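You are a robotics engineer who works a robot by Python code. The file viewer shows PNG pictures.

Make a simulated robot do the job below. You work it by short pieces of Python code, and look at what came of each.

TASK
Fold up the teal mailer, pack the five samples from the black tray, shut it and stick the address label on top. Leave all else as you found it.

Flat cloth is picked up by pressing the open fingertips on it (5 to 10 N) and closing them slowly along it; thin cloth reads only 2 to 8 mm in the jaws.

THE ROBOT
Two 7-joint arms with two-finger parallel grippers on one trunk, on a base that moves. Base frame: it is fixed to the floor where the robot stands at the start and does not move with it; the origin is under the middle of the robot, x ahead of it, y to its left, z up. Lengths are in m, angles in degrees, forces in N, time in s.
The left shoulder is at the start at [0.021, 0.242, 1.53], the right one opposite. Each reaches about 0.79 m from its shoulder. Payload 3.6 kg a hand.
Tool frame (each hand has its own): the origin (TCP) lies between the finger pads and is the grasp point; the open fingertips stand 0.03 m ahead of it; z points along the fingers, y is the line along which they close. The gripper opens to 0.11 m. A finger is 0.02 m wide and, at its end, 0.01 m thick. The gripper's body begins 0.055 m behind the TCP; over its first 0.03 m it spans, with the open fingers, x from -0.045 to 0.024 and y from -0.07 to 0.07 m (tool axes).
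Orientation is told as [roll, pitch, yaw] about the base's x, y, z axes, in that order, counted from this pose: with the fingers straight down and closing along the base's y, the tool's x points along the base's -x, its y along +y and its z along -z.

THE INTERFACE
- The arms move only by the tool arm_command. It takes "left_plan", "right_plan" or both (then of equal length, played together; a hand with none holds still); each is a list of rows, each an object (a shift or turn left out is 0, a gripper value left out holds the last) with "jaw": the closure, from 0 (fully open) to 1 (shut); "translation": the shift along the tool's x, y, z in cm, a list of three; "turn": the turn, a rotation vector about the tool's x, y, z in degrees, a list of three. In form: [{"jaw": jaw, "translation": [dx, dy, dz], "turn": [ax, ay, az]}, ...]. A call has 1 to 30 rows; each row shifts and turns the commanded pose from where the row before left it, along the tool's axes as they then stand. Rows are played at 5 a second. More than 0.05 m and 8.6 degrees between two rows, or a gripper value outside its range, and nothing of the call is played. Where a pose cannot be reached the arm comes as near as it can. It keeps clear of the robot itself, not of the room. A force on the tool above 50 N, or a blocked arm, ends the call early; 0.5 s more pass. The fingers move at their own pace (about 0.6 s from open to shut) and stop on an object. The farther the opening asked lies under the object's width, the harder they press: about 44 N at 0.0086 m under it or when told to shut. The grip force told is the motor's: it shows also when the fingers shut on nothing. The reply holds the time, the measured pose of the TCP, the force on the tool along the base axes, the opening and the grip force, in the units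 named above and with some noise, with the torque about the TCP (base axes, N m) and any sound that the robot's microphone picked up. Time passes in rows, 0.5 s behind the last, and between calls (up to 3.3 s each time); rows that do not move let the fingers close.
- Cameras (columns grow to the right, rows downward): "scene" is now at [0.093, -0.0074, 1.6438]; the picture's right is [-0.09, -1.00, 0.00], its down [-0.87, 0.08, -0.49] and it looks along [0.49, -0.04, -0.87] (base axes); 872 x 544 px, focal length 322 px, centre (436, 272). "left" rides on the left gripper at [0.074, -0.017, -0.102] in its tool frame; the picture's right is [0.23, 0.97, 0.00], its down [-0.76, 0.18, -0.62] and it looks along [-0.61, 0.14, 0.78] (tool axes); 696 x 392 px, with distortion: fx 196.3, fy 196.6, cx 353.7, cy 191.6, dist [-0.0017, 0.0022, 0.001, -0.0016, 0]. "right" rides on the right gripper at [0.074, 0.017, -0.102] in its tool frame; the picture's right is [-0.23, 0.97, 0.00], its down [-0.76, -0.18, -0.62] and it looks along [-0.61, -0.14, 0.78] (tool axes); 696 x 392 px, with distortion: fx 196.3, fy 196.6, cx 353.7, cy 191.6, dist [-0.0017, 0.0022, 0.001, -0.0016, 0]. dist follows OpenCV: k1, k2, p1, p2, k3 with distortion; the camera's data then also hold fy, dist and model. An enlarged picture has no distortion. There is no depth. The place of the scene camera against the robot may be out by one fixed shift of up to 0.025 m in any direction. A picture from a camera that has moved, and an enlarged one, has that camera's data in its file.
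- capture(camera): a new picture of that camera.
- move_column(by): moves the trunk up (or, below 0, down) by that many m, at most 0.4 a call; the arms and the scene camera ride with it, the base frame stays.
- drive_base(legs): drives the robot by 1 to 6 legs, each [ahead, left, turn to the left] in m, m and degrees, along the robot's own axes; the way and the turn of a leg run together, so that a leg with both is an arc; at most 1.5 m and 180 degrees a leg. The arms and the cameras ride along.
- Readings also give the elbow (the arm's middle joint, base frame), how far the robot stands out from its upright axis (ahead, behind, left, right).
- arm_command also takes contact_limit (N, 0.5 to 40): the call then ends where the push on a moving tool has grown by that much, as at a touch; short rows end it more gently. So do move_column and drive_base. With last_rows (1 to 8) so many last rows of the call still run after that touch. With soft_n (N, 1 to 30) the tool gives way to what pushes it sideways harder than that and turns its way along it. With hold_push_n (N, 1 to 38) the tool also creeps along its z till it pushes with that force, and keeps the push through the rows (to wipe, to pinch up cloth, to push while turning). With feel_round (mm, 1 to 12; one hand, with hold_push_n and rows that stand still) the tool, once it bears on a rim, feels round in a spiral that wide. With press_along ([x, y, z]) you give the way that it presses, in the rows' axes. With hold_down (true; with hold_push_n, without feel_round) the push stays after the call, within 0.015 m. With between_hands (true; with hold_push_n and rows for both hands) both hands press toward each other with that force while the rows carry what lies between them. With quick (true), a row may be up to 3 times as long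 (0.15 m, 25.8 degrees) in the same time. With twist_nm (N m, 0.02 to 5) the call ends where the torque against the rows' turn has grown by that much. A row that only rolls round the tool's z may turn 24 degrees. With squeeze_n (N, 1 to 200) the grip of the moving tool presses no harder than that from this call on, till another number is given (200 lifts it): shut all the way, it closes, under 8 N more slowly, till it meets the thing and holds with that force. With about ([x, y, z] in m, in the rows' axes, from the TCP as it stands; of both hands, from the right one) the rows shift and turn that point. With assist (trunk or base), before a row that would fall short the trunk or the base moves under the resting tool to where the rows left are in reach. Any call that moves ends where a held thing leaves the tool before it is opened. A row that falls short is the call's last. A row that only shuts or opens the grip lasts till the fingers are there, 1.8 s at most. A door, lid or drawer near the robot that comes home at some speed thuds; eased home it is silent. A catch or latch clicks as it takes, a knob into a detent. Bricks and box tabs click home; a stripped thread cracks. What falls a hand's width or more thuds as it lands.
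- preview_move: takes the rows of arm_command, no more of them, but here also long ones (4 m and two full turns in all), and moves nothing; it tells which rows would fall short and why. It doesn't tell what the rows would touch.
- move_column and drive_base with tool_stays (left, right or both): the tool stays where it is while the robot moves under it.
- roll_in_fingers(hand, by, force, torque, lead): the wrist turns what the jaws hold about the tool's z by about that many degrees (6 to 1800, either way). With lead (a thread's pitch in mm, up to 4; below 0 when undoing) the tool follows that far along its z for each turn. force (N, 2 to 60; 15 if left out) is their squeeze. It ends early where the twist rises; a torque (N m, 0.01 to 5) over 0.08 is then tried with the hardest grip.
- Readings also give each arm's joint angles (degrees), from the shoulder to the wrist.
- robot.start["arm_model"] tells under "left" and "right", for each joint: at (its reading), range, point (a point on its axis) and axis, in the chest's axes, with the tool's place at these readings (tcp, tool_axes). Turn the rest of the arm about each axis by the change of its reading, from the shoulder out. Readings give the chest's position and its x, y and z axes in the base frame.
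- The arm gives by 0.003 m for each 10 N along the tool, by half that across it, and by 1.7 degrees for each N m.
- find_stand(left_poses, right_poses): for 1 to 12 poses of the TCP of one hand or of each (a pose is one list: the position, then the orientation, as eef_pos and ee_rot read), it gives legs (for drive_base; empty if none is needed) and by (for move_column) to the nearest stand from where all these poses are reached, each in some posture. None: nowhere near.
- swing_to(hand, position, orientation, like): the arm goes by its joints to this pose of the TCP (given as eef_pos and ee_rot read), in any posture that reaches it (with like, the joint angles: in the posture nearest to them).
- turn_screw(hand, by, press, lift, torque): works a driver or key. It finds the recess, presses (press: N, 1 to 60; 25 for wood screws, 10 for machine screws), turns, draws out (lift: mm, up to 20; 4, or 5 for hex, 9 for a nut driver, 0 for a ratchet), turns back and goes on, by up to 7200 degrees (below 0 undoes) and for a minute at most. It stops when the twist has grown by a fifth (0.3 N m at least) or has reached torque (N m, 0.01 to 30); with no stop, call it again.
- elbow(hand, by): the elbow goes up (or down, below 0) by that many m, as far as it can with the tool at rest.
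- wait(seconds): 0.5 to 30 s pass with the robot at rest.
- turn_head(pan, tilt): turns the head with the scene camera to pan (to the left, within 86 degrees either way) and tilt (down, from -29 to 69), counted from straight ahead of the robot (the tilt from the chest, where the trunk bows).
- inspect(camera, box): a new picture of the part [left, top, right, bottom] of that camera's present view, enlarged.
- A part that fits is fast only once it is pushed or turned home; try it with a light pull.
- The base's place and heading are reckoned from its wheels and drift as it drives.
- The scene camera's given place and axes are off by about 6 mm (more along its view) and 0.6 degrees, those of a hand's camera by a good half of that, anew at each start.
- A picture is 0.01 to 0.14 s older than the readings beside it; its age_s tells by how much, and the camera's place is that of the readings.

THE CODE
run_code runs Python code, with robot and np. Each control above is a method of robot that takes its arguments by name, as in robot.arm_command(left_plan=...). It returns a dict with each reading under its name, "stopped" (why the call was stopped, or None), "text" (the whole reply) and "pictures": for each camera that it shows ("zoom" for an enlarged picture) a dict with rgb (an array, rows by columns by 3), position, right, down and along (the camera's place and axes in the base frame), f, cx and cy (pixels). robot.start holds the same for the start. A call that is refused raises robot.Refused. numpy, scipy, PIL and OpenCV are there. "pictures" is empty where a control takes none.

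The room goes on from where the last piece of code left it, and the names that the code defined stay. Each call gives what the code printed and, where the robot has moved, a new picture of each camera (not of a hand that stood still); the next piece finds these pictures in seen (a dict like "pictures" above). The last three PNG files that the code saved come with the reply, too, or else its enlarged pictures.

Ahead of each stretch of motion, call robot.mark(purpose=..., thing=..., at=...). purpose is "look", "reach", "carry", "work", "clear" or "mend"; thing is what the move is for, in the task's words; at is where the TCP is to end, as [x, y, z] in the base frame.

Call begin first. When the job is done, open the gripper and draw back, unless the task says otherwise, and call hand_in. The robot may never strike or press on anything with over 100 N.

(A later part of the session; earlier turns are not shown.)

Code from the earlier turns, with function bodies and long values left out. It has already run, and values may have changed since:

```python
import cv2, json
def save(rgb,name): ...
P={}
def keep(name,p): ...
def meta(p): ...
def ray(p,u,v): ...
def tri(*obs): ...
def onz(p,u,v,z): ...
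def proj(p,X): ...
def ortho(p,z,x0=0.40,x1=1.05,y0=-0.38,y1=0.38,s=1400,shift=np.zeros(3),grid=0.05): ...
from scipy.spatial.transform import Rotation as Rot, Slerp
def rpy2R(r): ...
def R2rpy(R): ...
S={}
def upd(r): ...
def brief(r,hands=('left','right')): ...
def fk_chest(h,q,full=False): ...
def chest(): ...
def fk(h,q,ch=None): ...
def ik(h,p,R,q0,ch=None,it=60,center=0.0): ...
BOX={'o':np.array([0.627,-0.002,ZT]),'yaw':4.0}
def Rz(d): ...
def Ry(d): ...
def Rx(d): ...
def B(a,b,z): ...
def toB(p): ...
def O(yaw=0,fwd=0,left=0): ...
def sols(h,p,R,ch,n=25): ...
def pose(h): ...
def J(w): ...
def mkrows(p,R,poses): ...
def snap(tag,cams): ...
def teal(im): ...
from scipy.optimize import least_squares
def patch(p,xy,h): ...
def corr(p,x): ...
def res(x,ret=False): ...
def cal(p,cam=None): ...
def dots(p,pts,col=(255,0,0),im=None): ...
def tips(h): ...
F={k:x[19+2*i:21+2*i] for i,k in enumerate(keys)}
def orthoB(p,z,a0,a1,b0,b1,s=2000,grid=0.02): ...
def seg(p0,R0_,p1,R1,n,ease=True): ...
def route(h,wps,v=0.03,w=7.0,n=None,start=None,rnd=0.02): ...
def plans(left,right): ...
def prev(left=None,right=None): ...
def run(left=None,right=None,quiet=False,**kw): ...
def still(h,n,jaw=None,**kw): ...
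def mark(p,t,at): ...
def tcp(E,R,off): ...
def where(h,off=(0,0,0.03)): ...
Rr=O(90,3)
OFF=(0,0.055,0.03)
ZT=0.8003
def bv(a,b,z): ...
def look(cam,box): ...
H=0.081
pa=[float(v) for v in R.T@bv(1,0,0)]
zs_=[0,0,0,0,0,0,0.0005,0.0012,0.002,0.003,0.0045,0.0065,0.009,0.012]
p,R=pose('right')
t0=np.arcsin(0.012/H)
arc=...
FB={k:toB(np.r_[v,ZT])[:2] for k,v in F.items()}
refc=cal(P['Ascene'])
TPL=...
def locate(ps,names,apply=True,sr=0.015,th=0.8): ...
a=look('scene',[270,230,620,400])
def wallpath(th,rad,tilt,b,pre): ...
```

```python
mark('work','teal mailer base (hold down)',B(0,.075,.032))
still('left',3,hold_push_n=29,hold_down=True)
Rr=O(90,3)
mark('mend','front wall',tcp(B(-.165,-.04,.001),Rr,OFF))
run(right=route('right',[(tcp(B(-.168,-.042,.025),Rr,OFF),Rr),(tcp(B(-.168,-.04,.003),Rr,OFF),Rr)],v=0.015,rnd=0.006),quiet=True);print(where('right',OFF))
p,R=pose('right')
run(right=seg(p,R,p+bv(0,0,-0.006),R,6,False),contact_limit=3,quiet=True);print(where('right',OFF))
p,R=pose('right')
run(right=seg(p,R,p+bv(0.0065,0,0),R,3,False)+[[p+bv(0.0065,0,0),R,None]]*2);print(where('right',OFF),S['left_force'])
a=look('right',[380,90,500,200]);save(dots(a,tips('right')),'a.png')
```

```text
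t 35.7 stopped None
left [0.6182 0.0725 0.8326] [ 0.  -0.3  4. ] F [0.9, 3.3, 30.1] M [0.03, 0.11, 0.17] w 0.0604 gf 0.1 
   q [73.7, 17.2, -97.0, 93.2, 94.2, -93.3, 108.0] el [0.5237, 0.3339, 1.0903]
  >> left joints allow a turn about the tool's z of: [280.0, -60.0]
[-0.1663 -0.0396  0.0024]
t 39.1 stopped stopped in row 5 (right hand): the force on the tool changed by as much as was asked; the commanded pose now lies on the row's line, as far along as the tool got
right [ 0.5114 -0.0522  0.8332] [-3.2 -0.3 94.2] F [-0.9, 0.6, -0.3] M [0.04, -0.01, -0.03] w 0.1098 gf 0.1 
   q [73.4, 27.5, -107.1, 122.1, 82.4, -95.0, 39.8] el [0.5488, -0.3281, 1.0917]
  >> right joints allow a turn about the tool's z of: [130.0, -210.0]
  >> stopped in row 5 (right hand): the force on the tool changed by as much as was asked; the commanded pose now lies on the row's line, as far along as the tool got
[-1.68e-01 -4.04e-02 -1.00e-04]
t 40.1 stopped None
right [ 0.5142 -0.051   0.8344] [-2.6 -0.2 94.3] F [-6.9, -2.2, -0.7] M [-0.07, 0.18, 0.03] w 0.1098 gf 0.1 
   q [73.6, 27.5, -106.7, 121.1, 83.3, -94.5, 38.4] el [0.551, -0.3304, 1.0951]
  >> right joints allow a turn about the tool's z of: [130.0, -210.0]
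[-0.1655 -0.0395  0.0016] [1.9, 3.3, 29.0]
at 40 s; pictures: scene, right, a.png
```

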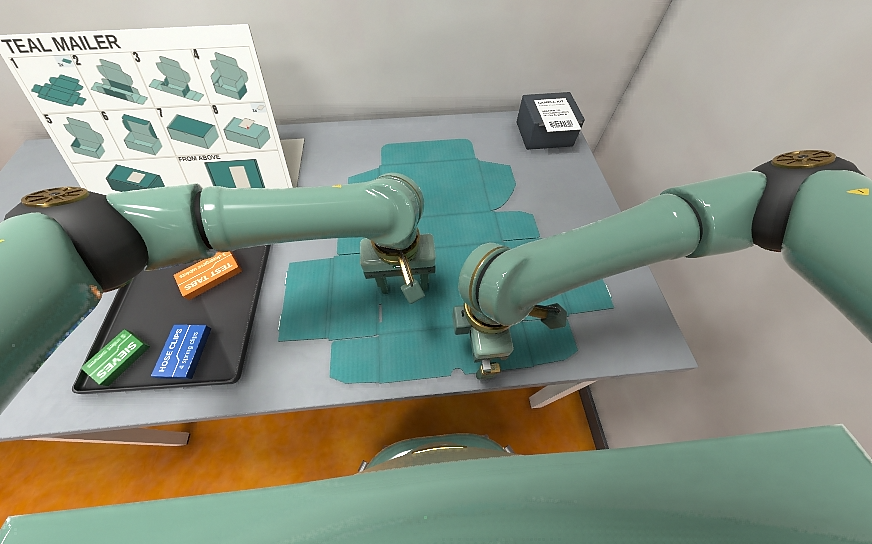

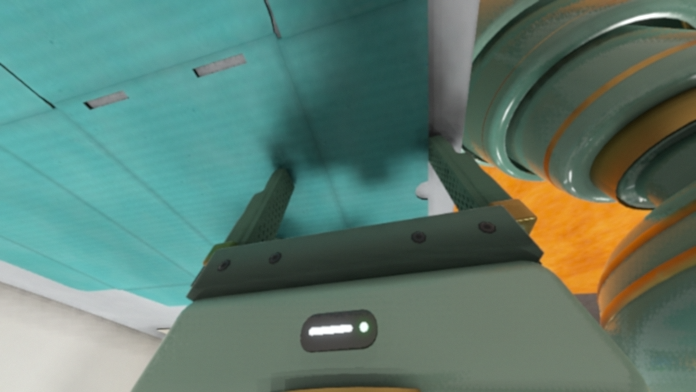

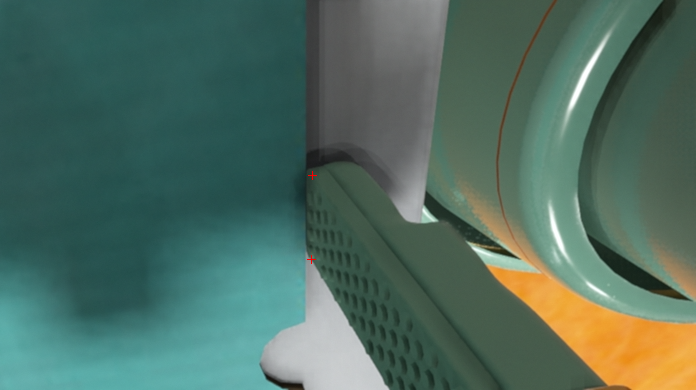

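```python
CMD={}
def plans(left,right):
    n=max(len(left or []),len(right or []));kw={}
    for h,ps in(('left',left),('right',right)):
        if ps: kw[h+'_plan']=mkrows(*cur(h),list(ps)+[ps[-1]]*(n-len(ps)))
    return kw
def cur(h): return CMD.get(h) or pose(h)
def run(left=None,right=None,quiet=False,**kw):
    pl=plans(left,right);n=len(next(iter(pl.values())));k=int(np.ceil(n/30));m=int(np.ceil(n/k))
    for i in range(0,n,m):
        r=robot.arm_command(**{a:b[i:i+m] for a,b in pl.items()},**kw);upd(r)
        if r['stopped']: break
    for h,ps in(('left',left),('right',right)):
        if ps: CMD[h]=None if (r['stopped'] or 'hold_push_n' in kw or 'soft_n' in kw or 'out of reach' in r['text']) else (np.array(ps[-1][0]),ps[-1][1])
    if not quiet or r['stopped'] or 'out of reach' in r['text']: brief(r,[h for h,ps in(('left',left),('right',right)) if ps])
    return r
CMD['right']=tuple(wallpath(0,H,3,-0.04,0)[:2])
ths=[0.7,2,4,7,11,16,22,28,35,42,49,56,63,70]
tls=[3,4,6.5,10,14,18,20,20,20,20,20,20,20,20]
rad=[H]*9+[0.080,0.078,0.075,0.072,0.069]
bs=[-0.0405]*10+[-0.042,-0.045,-0.049,-0.053]
ps=[wallpath(t,r_,tl,b,0) for t,r_,tl,b in zip(ths,rad,tls,bs)]
mark('work','front wall',ps[-1][0])
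run(right=ps+[ps[-1]]*2);print(where('right',OFF),S['left_force'])
a=look('right',[330,60,500,200]);save(dots(a,tips('right')),'a.png')
a=look('scene',[310,270,600,400]);save(a['rgb'],'b.png')
```

```text
t 43.6 stopped None
right [ 0.5661 -0.0609  0.9147] [-20.1  -0.3  94.3] F [0.4, -0.6, 0.8] M [-0.02, 0.02, 0.03] w 0.1098 gf 0.0 
   q [83.4, 30.5, -105.0, 131.4, 80.0, -104.9, 48.8] el [0.5631, -0.3464, 1.1434]
  >> right joints allow a turn about the tool's z of: [120.0, -240.0]
[-0.1022 -0.0531  0.0673] [1.1, 2.9, 29.5]
at 44 s; pictures: scene, right, a.png, b.png
```

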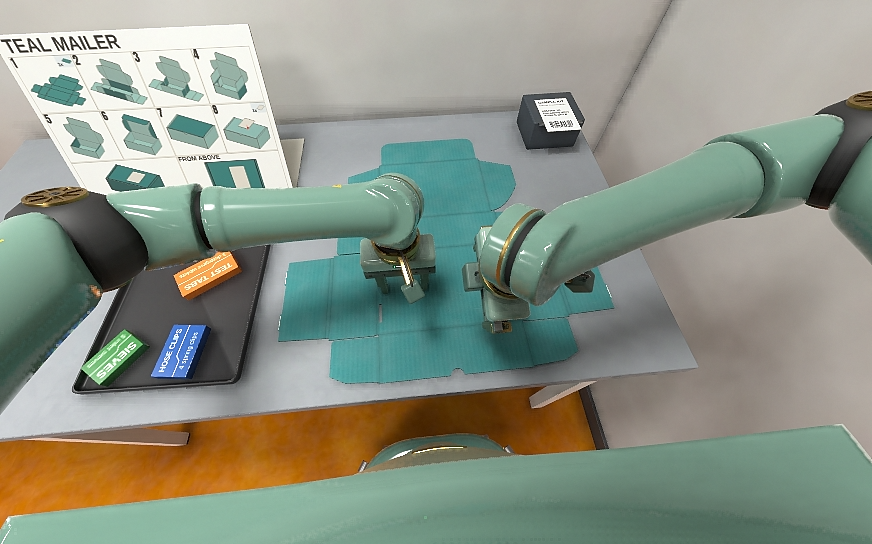

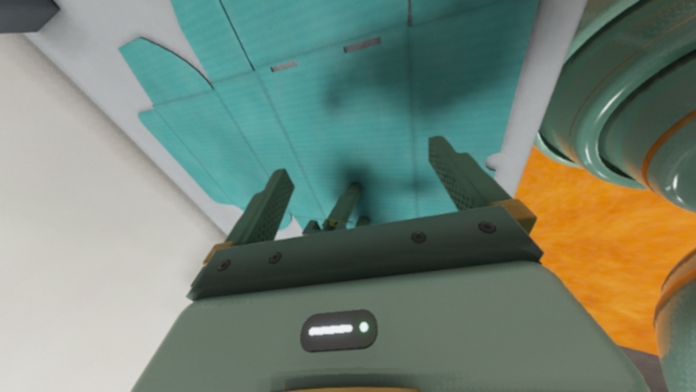

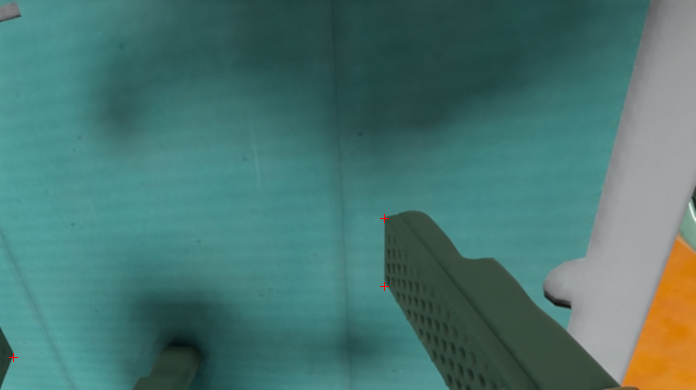

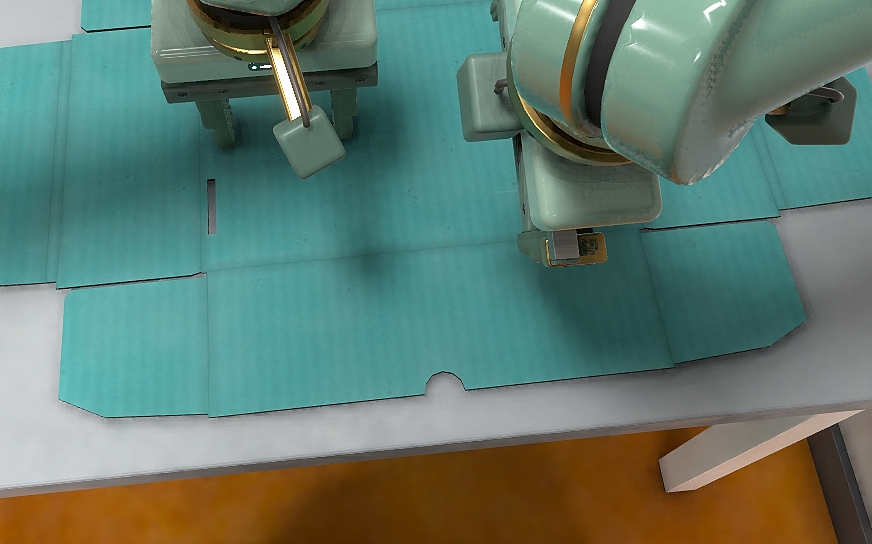

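```python
CMD['right']=None
Rr=O(90,12)
pr=tcp(B(-.207,-.07,.03),Rr,OFF)
ps=route('right',[(pr,Rr)],v=0.03)
ps2=route('right',[(pr,Rr),(tcp(B(-.2,-.07,-.017),Rr,OFF),Rr)]);prev(right=ps2)
mark('mend','front wall',pr)
run(right=ps)
p,R=pose('left')
mark('mend','teal mailer (slide to the table edge)',p+bv(-.036,-.008,0))
run(left=[[p,R,None]]*2+seg(p,R,p+bv(-.036,-.008,0),R,7),hold_push_n=8,hold_down=True)
BOX['o']=B(-.036,-.008,0)
a=look('scene',[270,250,620,430]);locate([a],['sLf','notch','tLb','tLf','tRf','eFL','eFR','jFL','jFR'],sr=0.03);print(where('left'))
```

```text
preview: every row is in reach
t 44.9 stopped None
right [ 0.4667 -0.0865  0.8687] [-12.    0.   94.2] F [0.0, 0.4, -0.3] M [0.0, -0.01, 0.02] w 0.1098 gf 0.0 
   q [75.4, 30.7, -113.3, 140.0, 75.4, -108.1, 60.1] el [0.5501, -0.3484, 1.1011]
  >> right joints allow a turn about the tool's z of: [120.0, -250.0]
t 47.2 stopped None
left [0.5833 0.0621 0.832 ] [ 0.  -0.2  4.1] F [4.3, 1.3, 9.7] M [-0.05, -0.02, 0.04] w 0.0599 gf 0.0 
   q [73.5, 17.3, -99.2, 100.1, 92.8, -94.4, 115.7] el [0.5259, 0.3369, 1.0883]
  >> left joints allow a turn about the tool's z of: [280.0, -50.0]
   notch 1.0 [21.5  0. ]
   tLb 1.0 [13.5  4.5]
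   tLf 1.0 [14.  1.]
   tRf 1.0 [ -6. -19.]
   eFL 1.0 [17.   0.5]
   jFL 1.0 [16.  1.]
shift mm [ 9.9 -3.8] turn -1.33
[-0.0103  0.0796  0.0017]
at 47 s; pictures: scene, right, left, 114_zoom.png
```

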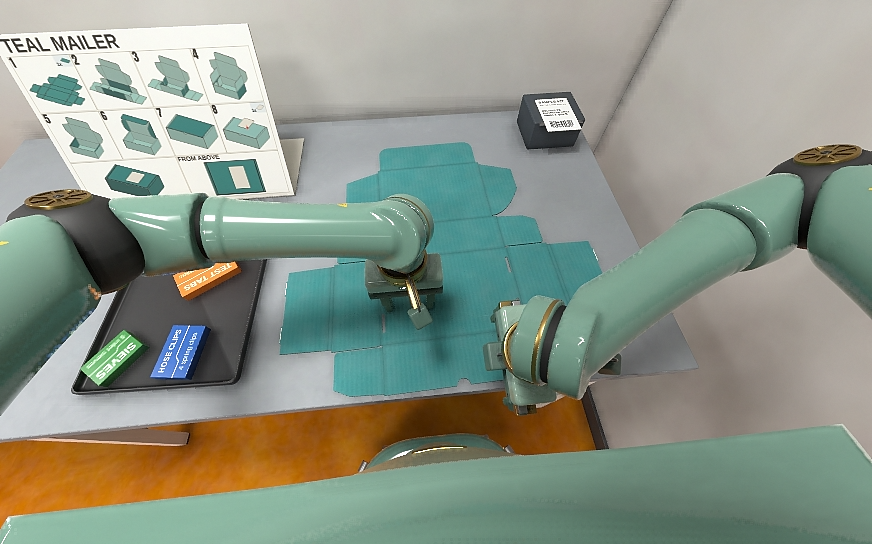

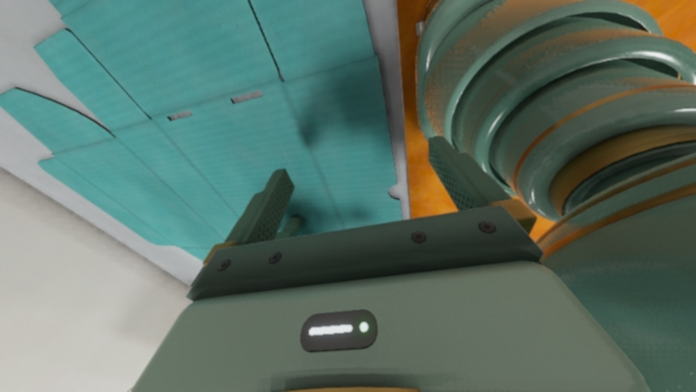

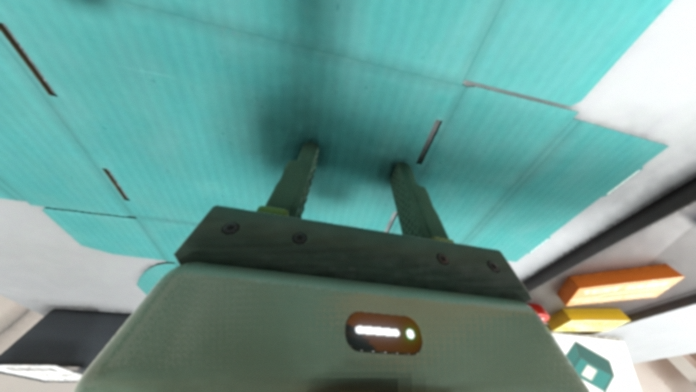

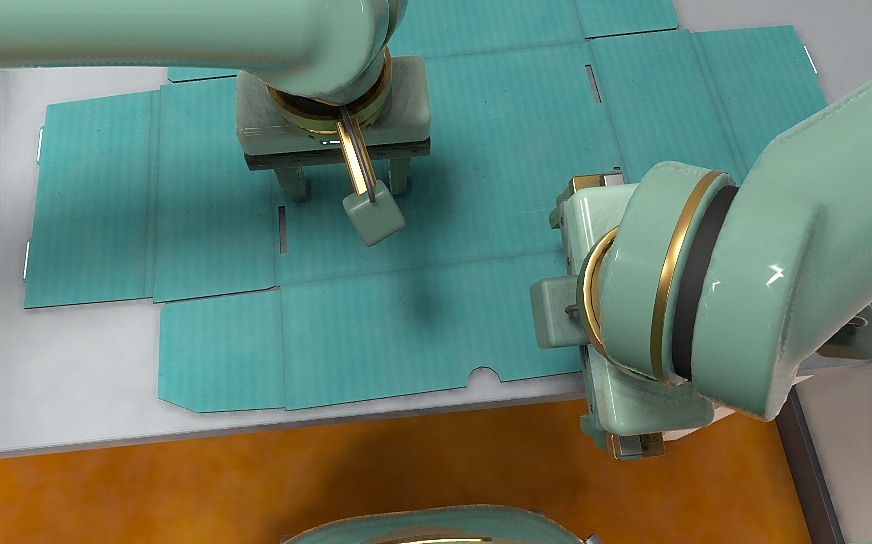

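```python
BOX['o']=B(0.008,0.004,0);BOX['yaw']+=3
a=look('scene',[270,220,620,430]);locate([a],['sRb','notch','tLb','tLf','tRb','eFL','jFL','jBL'],sr=0.02);locate([a],['sRb','notch','tLb','tLf','tRb','eFL','jFL'],sr=0.01);print(BOX,where('left'))
save(orthoB(a,0.0011,-0.2,0.12,-0.31,0.31,s=2000),'a.png')
```

```text
notch 1.0 [3.5 5. ]
   tLb 1.0 [3.5 2.5]
   tLf 1.0 [4.5 3. ]
   tRb 1.0 [0.5 4.5]
   eFL 1.0 [4.  4.5]
   jFL 1.0 [4. 4.]
shift mm [2.7 3.6] turn -0.32
   notch 1.0 [0.5 0.5]
   tLb 1.0 [-0.5 -1. ]
   tLf 1.0 [ 0. -1.]
   tRb 1.0 [-1.   1.5]
   eFL 1.0 [0.5 0. ]
   jFL 1.0 [ 0.  -0.5]
shift mm [-0.2 -0.1] turn -0.05
{'o': array([ 0.60766976, -0.00875327,  0.8003    ]), 'yaw': np.float64(5.563261819060245)} [-0.0173  0.0729  0.0017]
at 47 s; pictures: a.png
```

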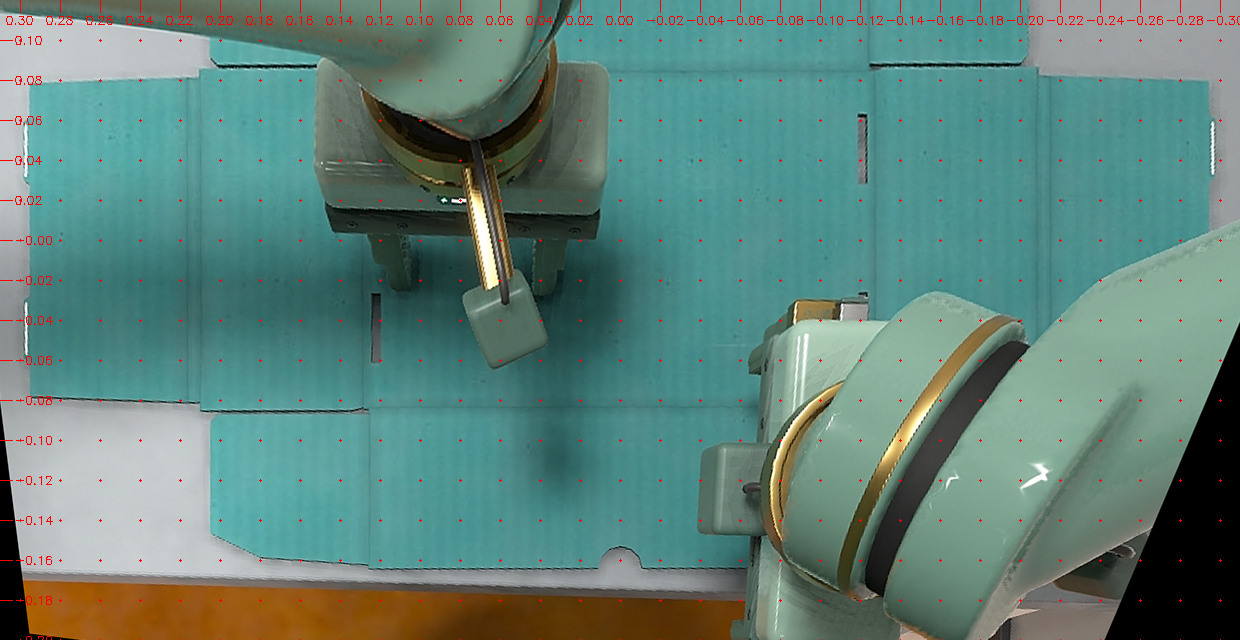

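```python
p,R=pose('left')
mark('mend','teal mailer (slide to the table edge)',p+bv(-.028,0,0))
R1=Rz(-1.5)@R
run(left=[[p,R,None]]*2+seg(p,R,p+bv(-.028,0,0),R1,9),hold_push_n=22,hold_down=True)
BOX['o']=B(-.012,0,0)
a=look('scene',[270,220,620,430]);locate([a],['notch','tLb','tLf','tRb','eFL','jFL'],sr=0.02);print(BOX,where('left'))
save(orthoB(a,0.0011,-0.2,0.12,-0.31,0.31,s=2000),'a.png')
```

```text
t 49.8 stopped None
left [0.5582 0.0588 0.8327] [ 0.  -0.5  2.6] F [8.5, 1.7, 21.4] M [0.03, -0.14, 0.1] w 0.0599 gf 0.1 
   q [73.1, 17.6, -100.8, 104.8, 91.3, -95.1, 119.6] el [0.5227, 0.3398, 1.0863]
  >> left joints allow a turn about the tool's z of: [290.0, -50.0]
   notch 1.0 [-10.   -0.5]
   tLb 1.0 [-10.5  -2.5]
   tLf 1.0 [-10.  -2.]
   tRb 1.0 [-12.   0.]
   eFL 1.0 [-9.5 -1. ]
   jFL 1.0 [-10.   -1.5]
shift mm [-10.6  -1.4] turn -0.15
{'o': array([ 0.58526332, -0.01233524,  0.8003    ]), 'yaw': np.float64(5.408377032632976)} [-0.02    0.0734  0.0024]
at 50 s; pictures: scene, left, a.png
```

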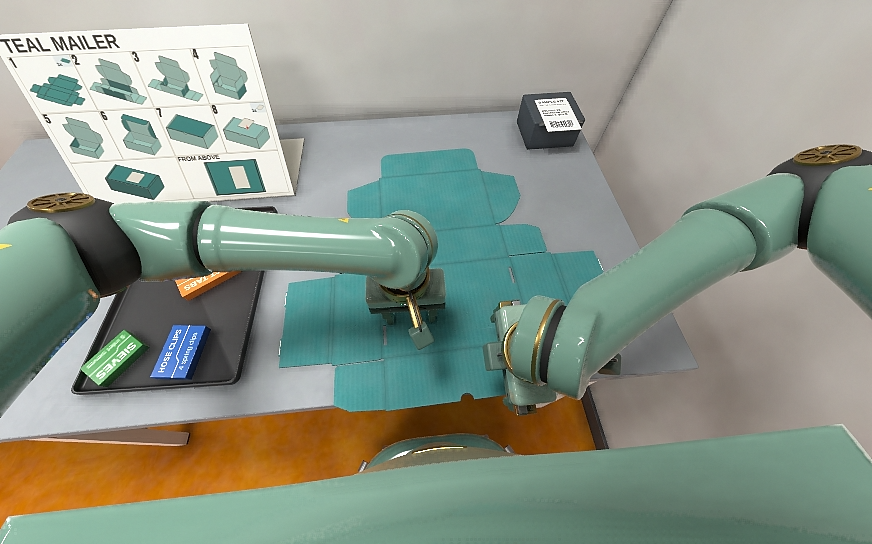

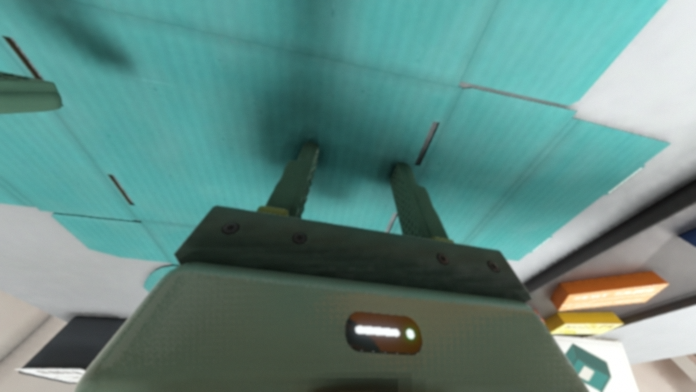

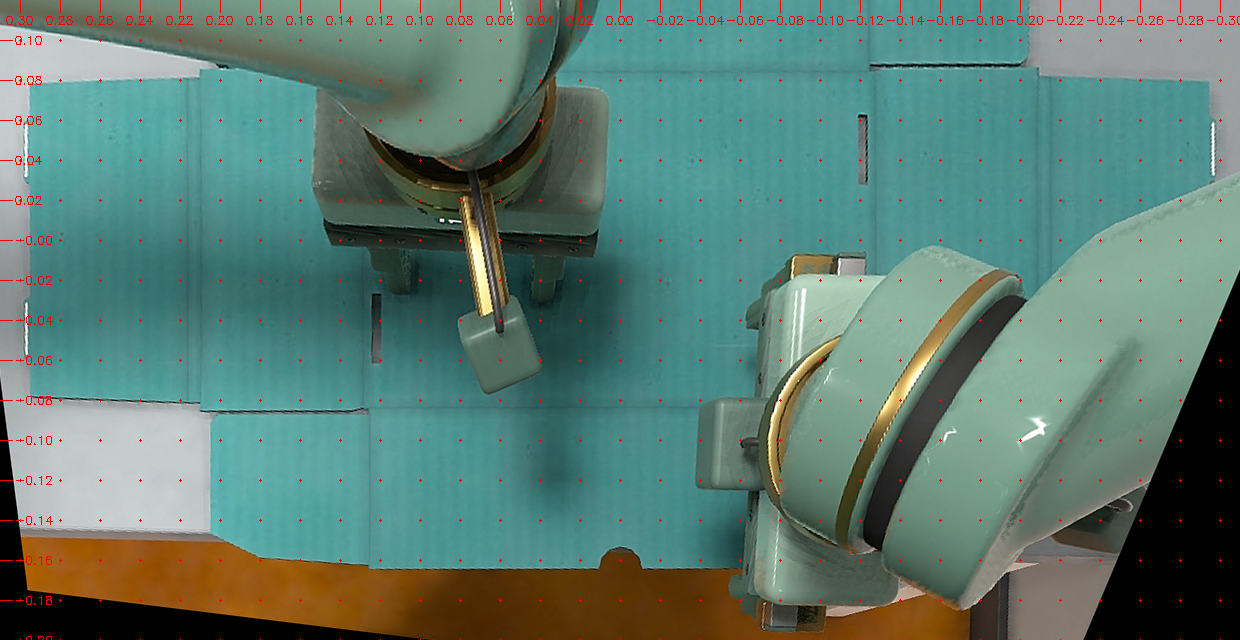

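```python
still('left',3,hold_push_n=28,hold_down=True)
def padpose(th,s_,psi,b,pre):
    t=np.radians(th);q=np.radians(psi);R=O(90,psi)
    return [tcp(B(-0.084-(H-pre)*np.cos(t)+s_*np.sin(q),b,0.0005+(H-pre)*np.sin(t)-s_*np.cos(q)),R,OFF),R,None]
CMD['right']=None
bb=-0.06
app=route('right',[padpose(0,-0.004,14,bb,-0.005)[:2],padpose(0,0.017,15,bb,-0.004)[:2]],v=0.012,rnd=0.004)
lift=[padpose(0,0.017,15,bb,pre) for pre in(-0.001,0.002,0.004)]+[padpose(t,0.017,ps_,bb,0.004) for t,ps_ in zip([2,5,9,14,19,25,30,35],[15,15.5,16,17,18,19,20,20])]
prev(right=app+lift)
mark('reach','front wall edge',app[-1][0])
r=run(right=app);print(where('right',OFF))
if not r['stopped'] and np.linalg.norm(S['right_force'])<3:
    mark('work','front wall',lift[-1][0])
    run(right=lift+[lift[-1]]*3);print(where('right',OFF),S['left_force'])
a=look('right',[300,40,520,200]);save(dots(a,tips('right')),'a.png')
a=look('scene',[310,290,600,430]);save(a['rgb'],'b.png')
```

```text
t 50.5 stopped None
left [0.5581 0.0589 0.8326] [ 0.1 -0.5  2.7] F [9.3, 0.2, 27.4] M [0.15, -0.14, 0.0] w 0.0599 gf 0.1 
   q [73.1, 17.7, -100.8, 105.0, 90.9, -95.1, 119.8] el [0.5191, 0.3384, 1.0859]
  >> left joints allow a turn about the tool's z of: [290.0, -50.0]
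preview: every row is in reach
t 52.6 stopped None
right [ 0.471  -0.0843  0.8293] [-15.2   0.   95.6] F [0.3, 0.0, -0.1] M [-0.03, 0.04, 0.01] w 0.1098 gf 0.0 
   q [69.7, 30.0, -116.6, 134.7, 63.9, -105.8, 57.3] el [0.5365, -0.3451, 1.0739]
  >> right joints allow a turn about the tool's z of: [190.0, -250.0]
[-0.1657 -0.061  -0.0144]
t 55.5 stopped None
right [ 0.4875 -0.0822  0.8772] [-19.3   0.4  95.5] F [-6.8, -2.0, -0.4] M [-0.06, 0.18, 0.14] w 0.1098 gf 0.2 
   q [75.8, 29.8, -113.7, 140.3, 71.7, -113.4, 62.5] el [0.5465, -0.3415, 1.0994]
  >> right joints allow a turn about the tool's z of: [130.0, -260.0]
[-0.1459 -0.0607  0.0304] [8.6, 1.7, 28.7]
at 56 s; pictures: scene, right, a.png, b.png
```

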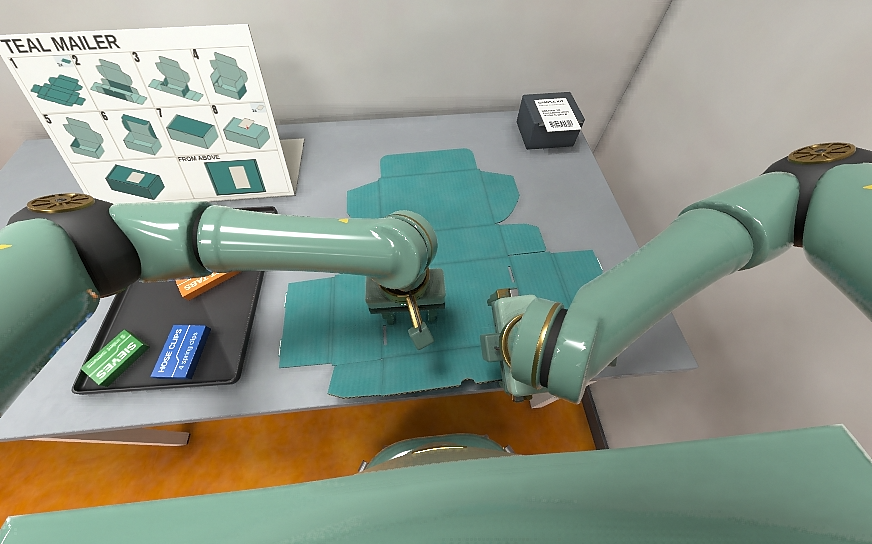

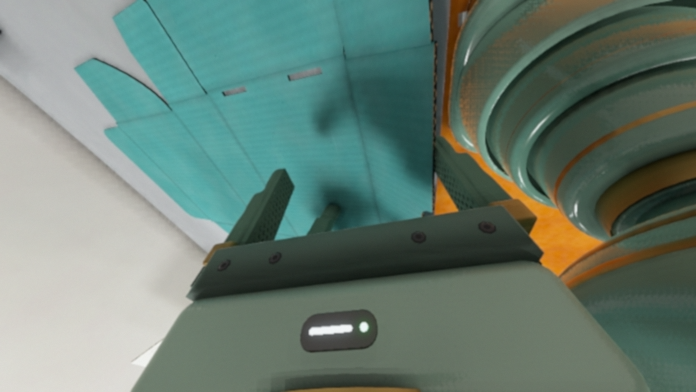

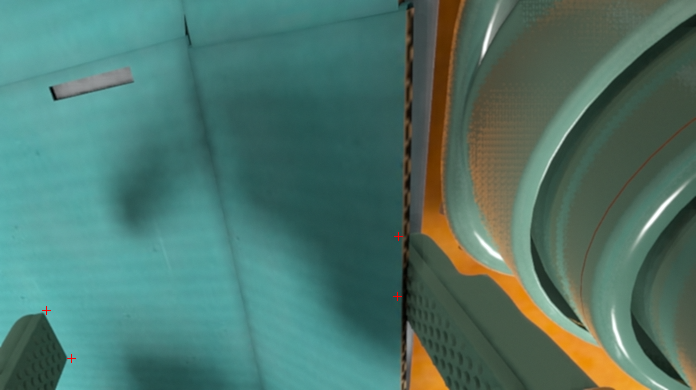

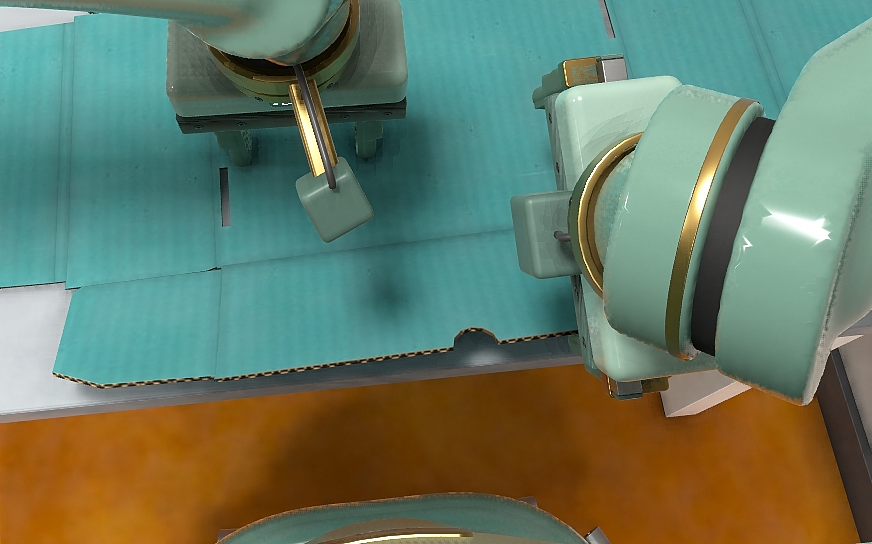

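```python
def epose(th,r_,psi,b):
    t=np.radians(th);R=O(90,psi);off=0.0012
    return [tcp(B(-0.084-r_*np.cos(t)-off*np.sin(t),b,0.0011+r_*np.sin(t)-off*np.cos(t)),R,OFF),R,None]
ps=[padpose(t,0.017,20,b,pre) for t,b,pre in zip([41,48,55,62,69],[-.06,-.061,-.063,-.065,-.067],[.004,.003,.002,.002,.001])]+[epose(t,0.063,20,-0.068) for t in[77,85,93,100,104,105]]
mark('work','front wall',ps[-1][0])
run(right=ps+[ps[-1]]*3);print(where('right',OFF),S['left_force'])
a=look('scene',[310,290,600,430]);save(a['rgb'],'a.png')
ps=[epose(t,0.063,20,-0.068) for t in[100,92,83,74,68]]
run(right=ps+[ps[-1]]*2);print(where('right',OFF))
a=look('right',[250,0,520,200]);save(dots(a,tips('right')),'b.png');P['wr']=a
a=look('scene',[310,290,600,430]);save(a['rgb'],'c.png');P['ws']=a
```

```text
t 58.4 stopped None
right [ 0.5607 -0.0815  0.9114] [-19.5   0.1  95.2] F [-3.3, 0.7, 0.8] M [0.05, 0.24, -0.04] w 0.1098 gf 0.1 
   q [82.7, 34.9, -105.2, 133.8, 78.6, -103.9, 45.6] el [0.5531, -0.3663, 1.1384]
  >> right joints allow a turn about the tool's z of: [130.0, -230.0]
[-0.0728 -0.0665  0.0645] [8.1, 0.2, 28.5]
t 60.5 stopped None
right [ 0.522  -0.0861  0.9059] [-19.8   0.2  95.3] F [-0.8, 0.0, 0.3] M [-0.01, 0.01, 0.02] w 0.1098 gf 0.1 
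   q [81.2, 33.4, -109.0, 140.2, 77.0, -109.9, 55.8] el [0.5526, -0.3584, 1.131]
  >> right joints allow a turn about the tool's z of: [120.0, -250.0]
[-0.1115 -0.0676  0.0587]
at 61 s; pictures: scene, right, a.png, b.png, c.png
```

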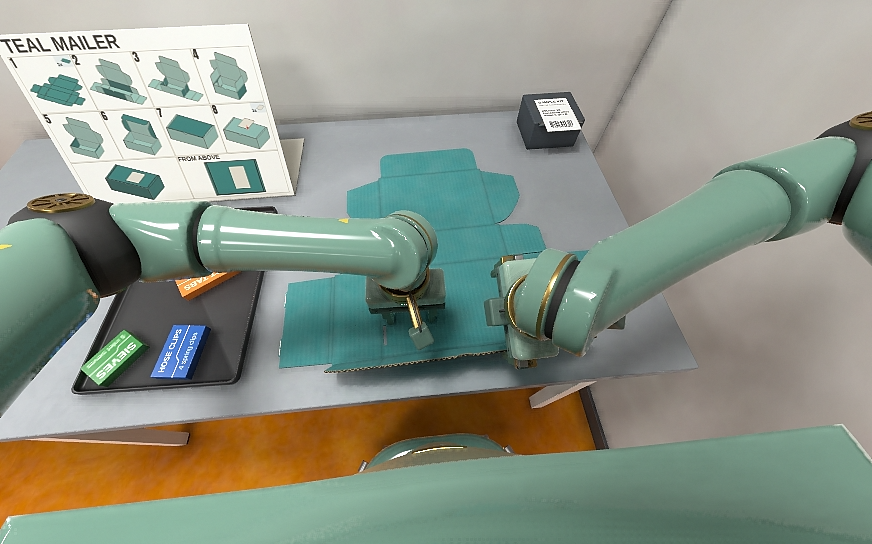

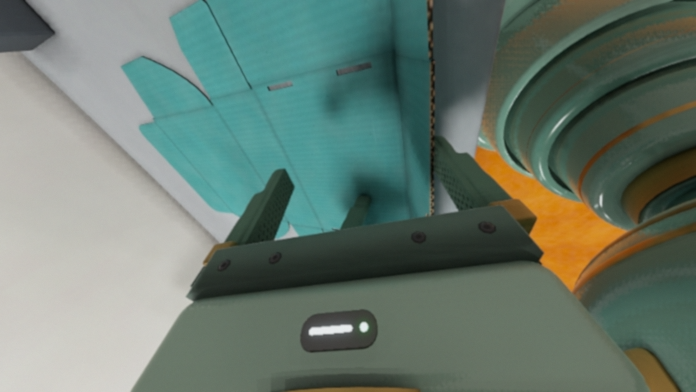

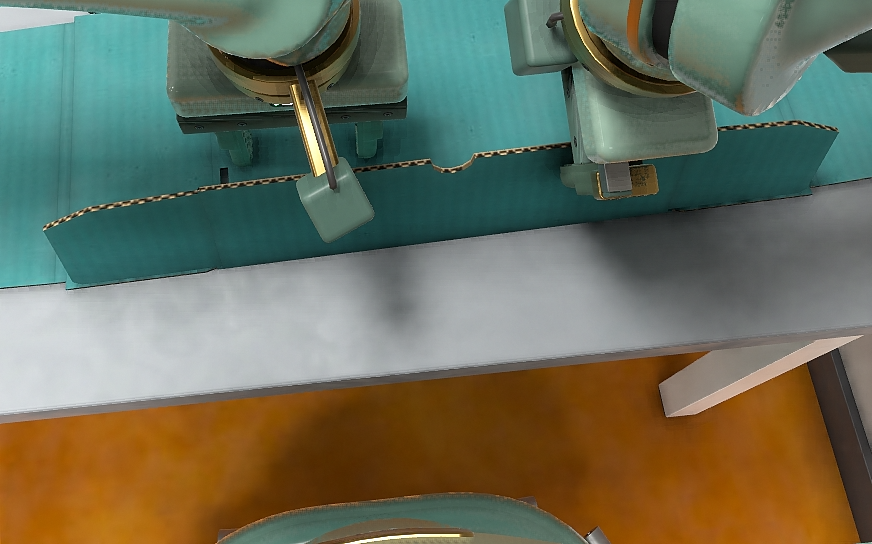

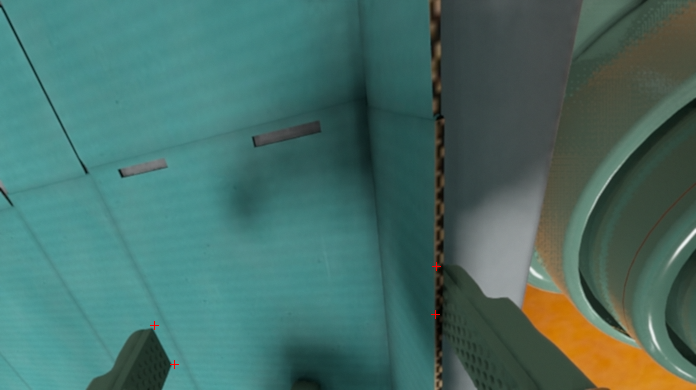

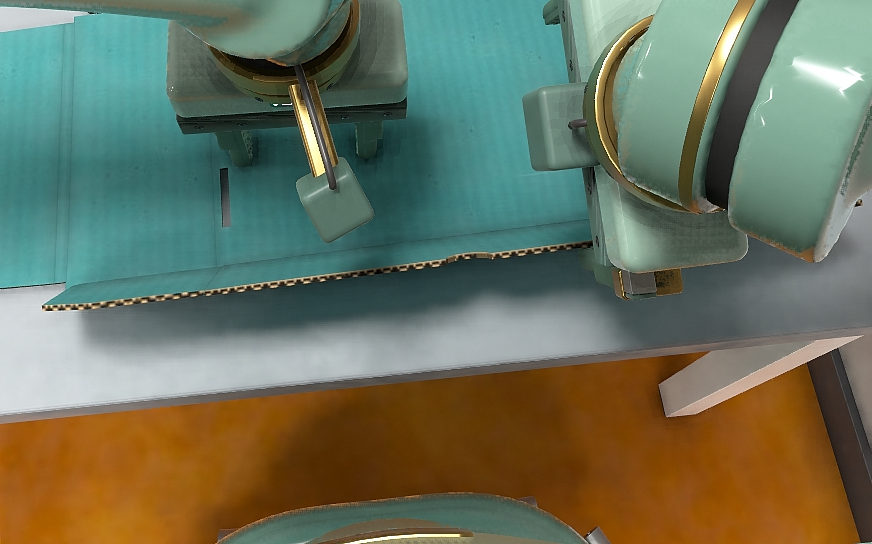

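```python
def Hm(axis,pt,deg):
    R=Rot.from_rotvec(np.array(axis,float)*np.radians(deg)).as_matrix();T=np.eye(4);T[:3,:3]=R;T[:3,3]=np.array(pt)-R@np.array(pt);return T
ZH=0.0011
ANG=dict(F=0,K=0,FL=0,FR=0,KL=0,KR=0,L=0,R=0,L1=0,L2=0,R1=0,R2=0,D=0,DL=0,DR=0,T=0)
def frames(A):
    T={'base':np.eye(4)}
    T['F']=Hm([0,1,0],[-.084,0,ZH],A['F']);T['K']=Hm([0,-1,0],[.084,0,ZH],A['K'])
    T['D']=T['K']@Hm([0,-1,0],[.1655,0,ZH],A['D']);T['T']=T['D']@Hm([0,-1,0],[.3305,0,ZH],A['T'])
    for n,sg in(('L',1),('R',-1)):
        ax=[sg,0,0]
        T['F'+n]=T['F']@Hm(ax,[0,sg*.125,ZH],A['F'+n]);T['K'+n]=T['K']@Hm(ax,[0,sg*.125,ZH],A['K'+n]);T['D'+n]=T['D']@Hm(ax,[0,sg*.1175,ZH],A['D'+n])
        T[n]=Hm(ax,[0,sg*.128,ZH],A[n]);T[n+'1']=T[n]@Hm(ax,[0,sg*.210,ZH],A[n+'1']);T[n+'2']=T[n+'1']@Hm(ax,[0,sg*.2165,ZH],A[n+'2'])
    return T
POLY={'base':[(-.084,-.128),(-.084,.128),(.084,.128),(.084,-.128)],
'F':[(-.084,.125),(-.165,.125),(-.165,.011),(-.154,0),(-.165,-.011),(-.165,-.125),(-.084,-.125)],'K':[(.084,.125),(.1655,.125),(.1655,-.125),(.084,-.125)],
'D':[(.1655,.1175),(.3305,.1175),(.3305,-.1175),(.1655,-.1175)],'T':[(.3305,.112),(.39,.112),(.401,.107),(.4055,.096),(.4055,-.096),(.401,-.107),(.39,-.112),(.3305,-.112)]}
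for n,sg in(('L',1),('R',-1)):
    ear=[(.087,.125),(.087,.2),(.091,.2045),(.148,.2045),(.160,.18),(.163,.125)]
    POLY['K'+n]=[(a_,sg*b_) for a_,b_ in ear];POLY['F'+n]=[(-a_,sg*b_) for a_,b_ in ear]
    POLY['D'+n]=[(a_,sg*b_) for a_,b_ in[(.168,.1175),(.169,.128),(.173,.139),(.185,.154),(.205,.170),(.237,.1895),(.298,.1895),(.3225,.1175)]]
    POLY[n]=[(a_,sg*b_) for a_,b_ in[(-.0855,.128),(-.0855,.21),(.0855,.21),(.0855,.128)]]
    POLY[n+'1']=[(a_,sg*b_) for a_,b_ in[(-.082,.21),(-.082,.2165),(.082,.2165),(.082,.21)]]
    POLY[n+'2']=[(a_,sg*b_) for a_,b_ in[(-.082,.2165),(-.0785,.2955),(-.06,.2955),(-.059,.299),(-.03,.299),(-.029,.2955),(.029,.2955),(.03,.299),(.059,.299),(.06,.2955),(.0785,.2955),(.082,.2165)]]
def pt(k,a_,b_,A=None,dz=0): return (frames(A or ANG)[k]@np.array([a_,b_,ZH+dz,1]))[:3]
def overlay(p,A=None,ks=None,im=None):
    im=np.ascontiguousarray(p['rgb']).copy() if im is None else im;T=frames(A or ANG)
    for k in ks or POLY:
        X=[B(*(T[k]@np.array([a_,b_,ZH,1]))[:3]) for a_,b_ in POLY[k]]
        for X0,X1 in zip(X,X[1:]+X[:1]):
            if min((X0-p['position'])@p['along'],(X1-p['position'])@p['along'])<0.01: continue
            cv2.line(im,tuple((proj(p,X0)*8).round().astype(int).tolist()),tuple((proj(p,X1)*8).round().astype(int).tolist()),(255,40,40),1,cv2.LINE_AA,3)
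    return im
def fit(names,obs,apply=True):
    "obs: (picture,panel,a,b,u,v)"
    def f(xx):
        A=dict(ANG);A.update(zip(names,xx));return np.concatenate([(proj(p,B(*pt(k,a_,b_,A)))-[u,v])/p['f']*np.linalg.norm(B(*pt(k,a_,b_,A))-p['position'])*1000 for p,k,a_,b_,u,v in obs])
    s_=least_squares(f,[ANG[n] for n in names]);print(dict(zip(names,s_.x.round(1))),'res mm',s_.fun.round(1))
    if apply: ANG.update(zip(names,s_.x))
ANG['F']=67
fit(['F'],[(P['ws'],'F',-.165,.125,199,294),(P['ws'],'F',-.165,.011,447,261)])
ps=[epose(t,0.063,20,-0.068) for t in[62,56,51]]
run(right=ps+[ps[-1]]*2);print(where('right',OFF))
a=look('scene',[310,290,600,430]);P['ws']=a;save(a['rgb'],'a.png');save(overlay(a),'b.png')
```

```text
{'F': np.float64(66.8)} res mm [ 1.8 -0.8 -0.8  0.7]
t 61.6 stopped None
right [ 0.5074 -0.0884  0.8968] [-19.8   0.2  95.3] F [-0.7, 0.1, -0.6] M [0.04, -0.01, 0.0] w 0.1098 gf 0.0 
   q [79.3, 32.7, -111.0, 141.2, 74.6, -111.5, 58.9] el [0.5535, -0.3556, 1.1183]
  >> right joints allow a turn about the tool's z of: [120.0, -250.0]
[-0.1263 -0.0685  0.0496]
at 62 s; pictures: scene, right, a.png, b.png
```

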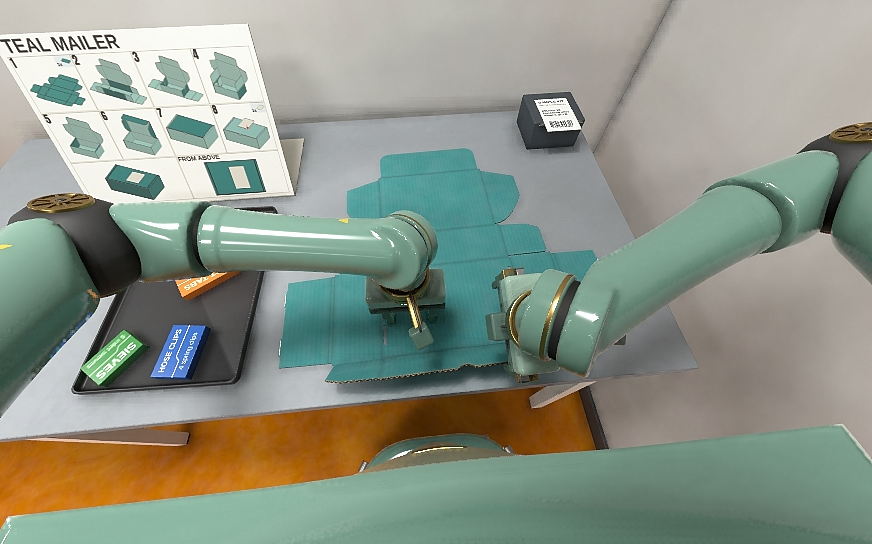

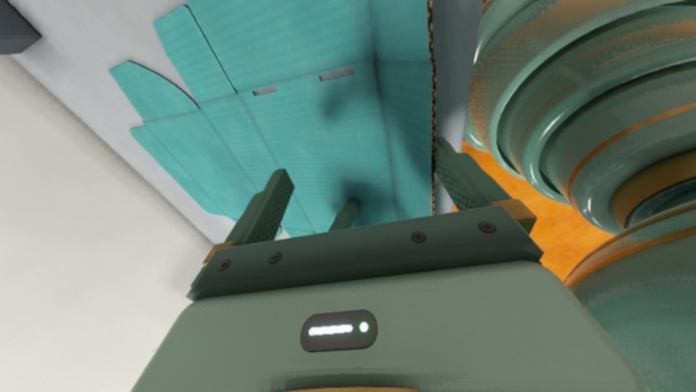

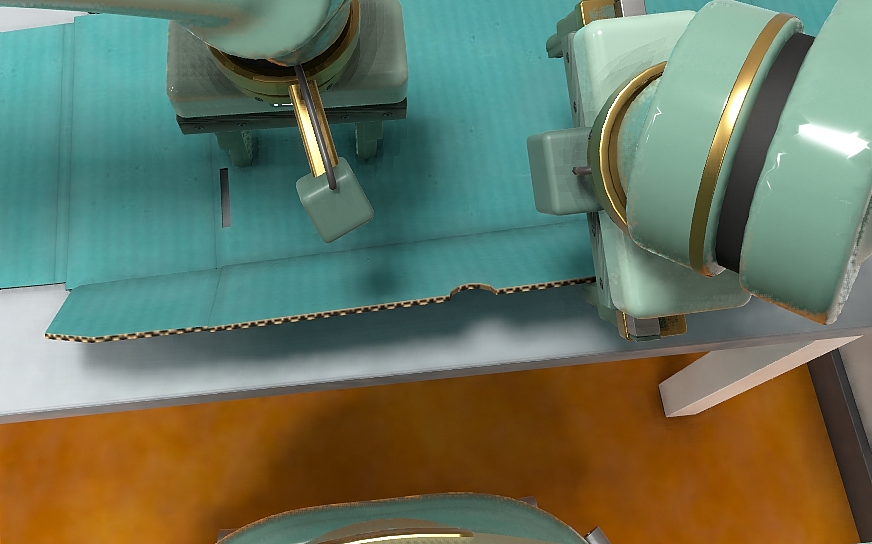

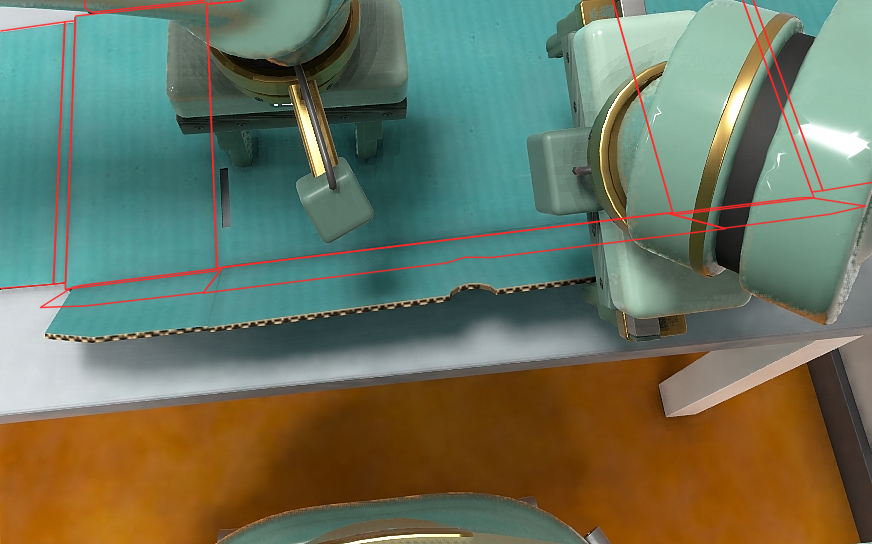

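```python
fit(['F'],[(P['ws'],'F',-.165,.125,206,330),(P['ws'],'F',-.165,.011,449,299)])
r=robot.wait(seconds=3);brief(r)
a=look('right',[380,90,500,200]);save(dots(a,tips('right')),'a.png')
a=look('scene',[310,290,600,430]);save(overlay(a),'b.png')
```

```text
{'F': np.float64(54.5)} res mm [ 0.3 -0.1  0.1  0.1]
t 64.6 stopped None
left [0.5578 0.0589 0.8326] [ 0.1 -0.4  2.8] F [7.7, 1.0, 29.0] M [0.13, -0.07, 0.06] w 0.0599 gf 0.0 
   q [73.1, 17.7, -100.8, 104.9, 91.0, -95.1, 119.7] el [0.5191, 0.3384, 1.0859]
right [ 0.5073 -0.0885  0.8969] [-19.8   0.2  95.3] F [-0.4, -0.7, -0.8] M [-0.01, -0.01, 0.03] w 0.1098 gf 0.1 
   q [79.3, 32.7, -111.1, 141.2, 74.6, -111.6, 58.9] el [0.5535, -0.3556, 1.1183]
at 65 s; pictures: scene, a.png, b.png
```

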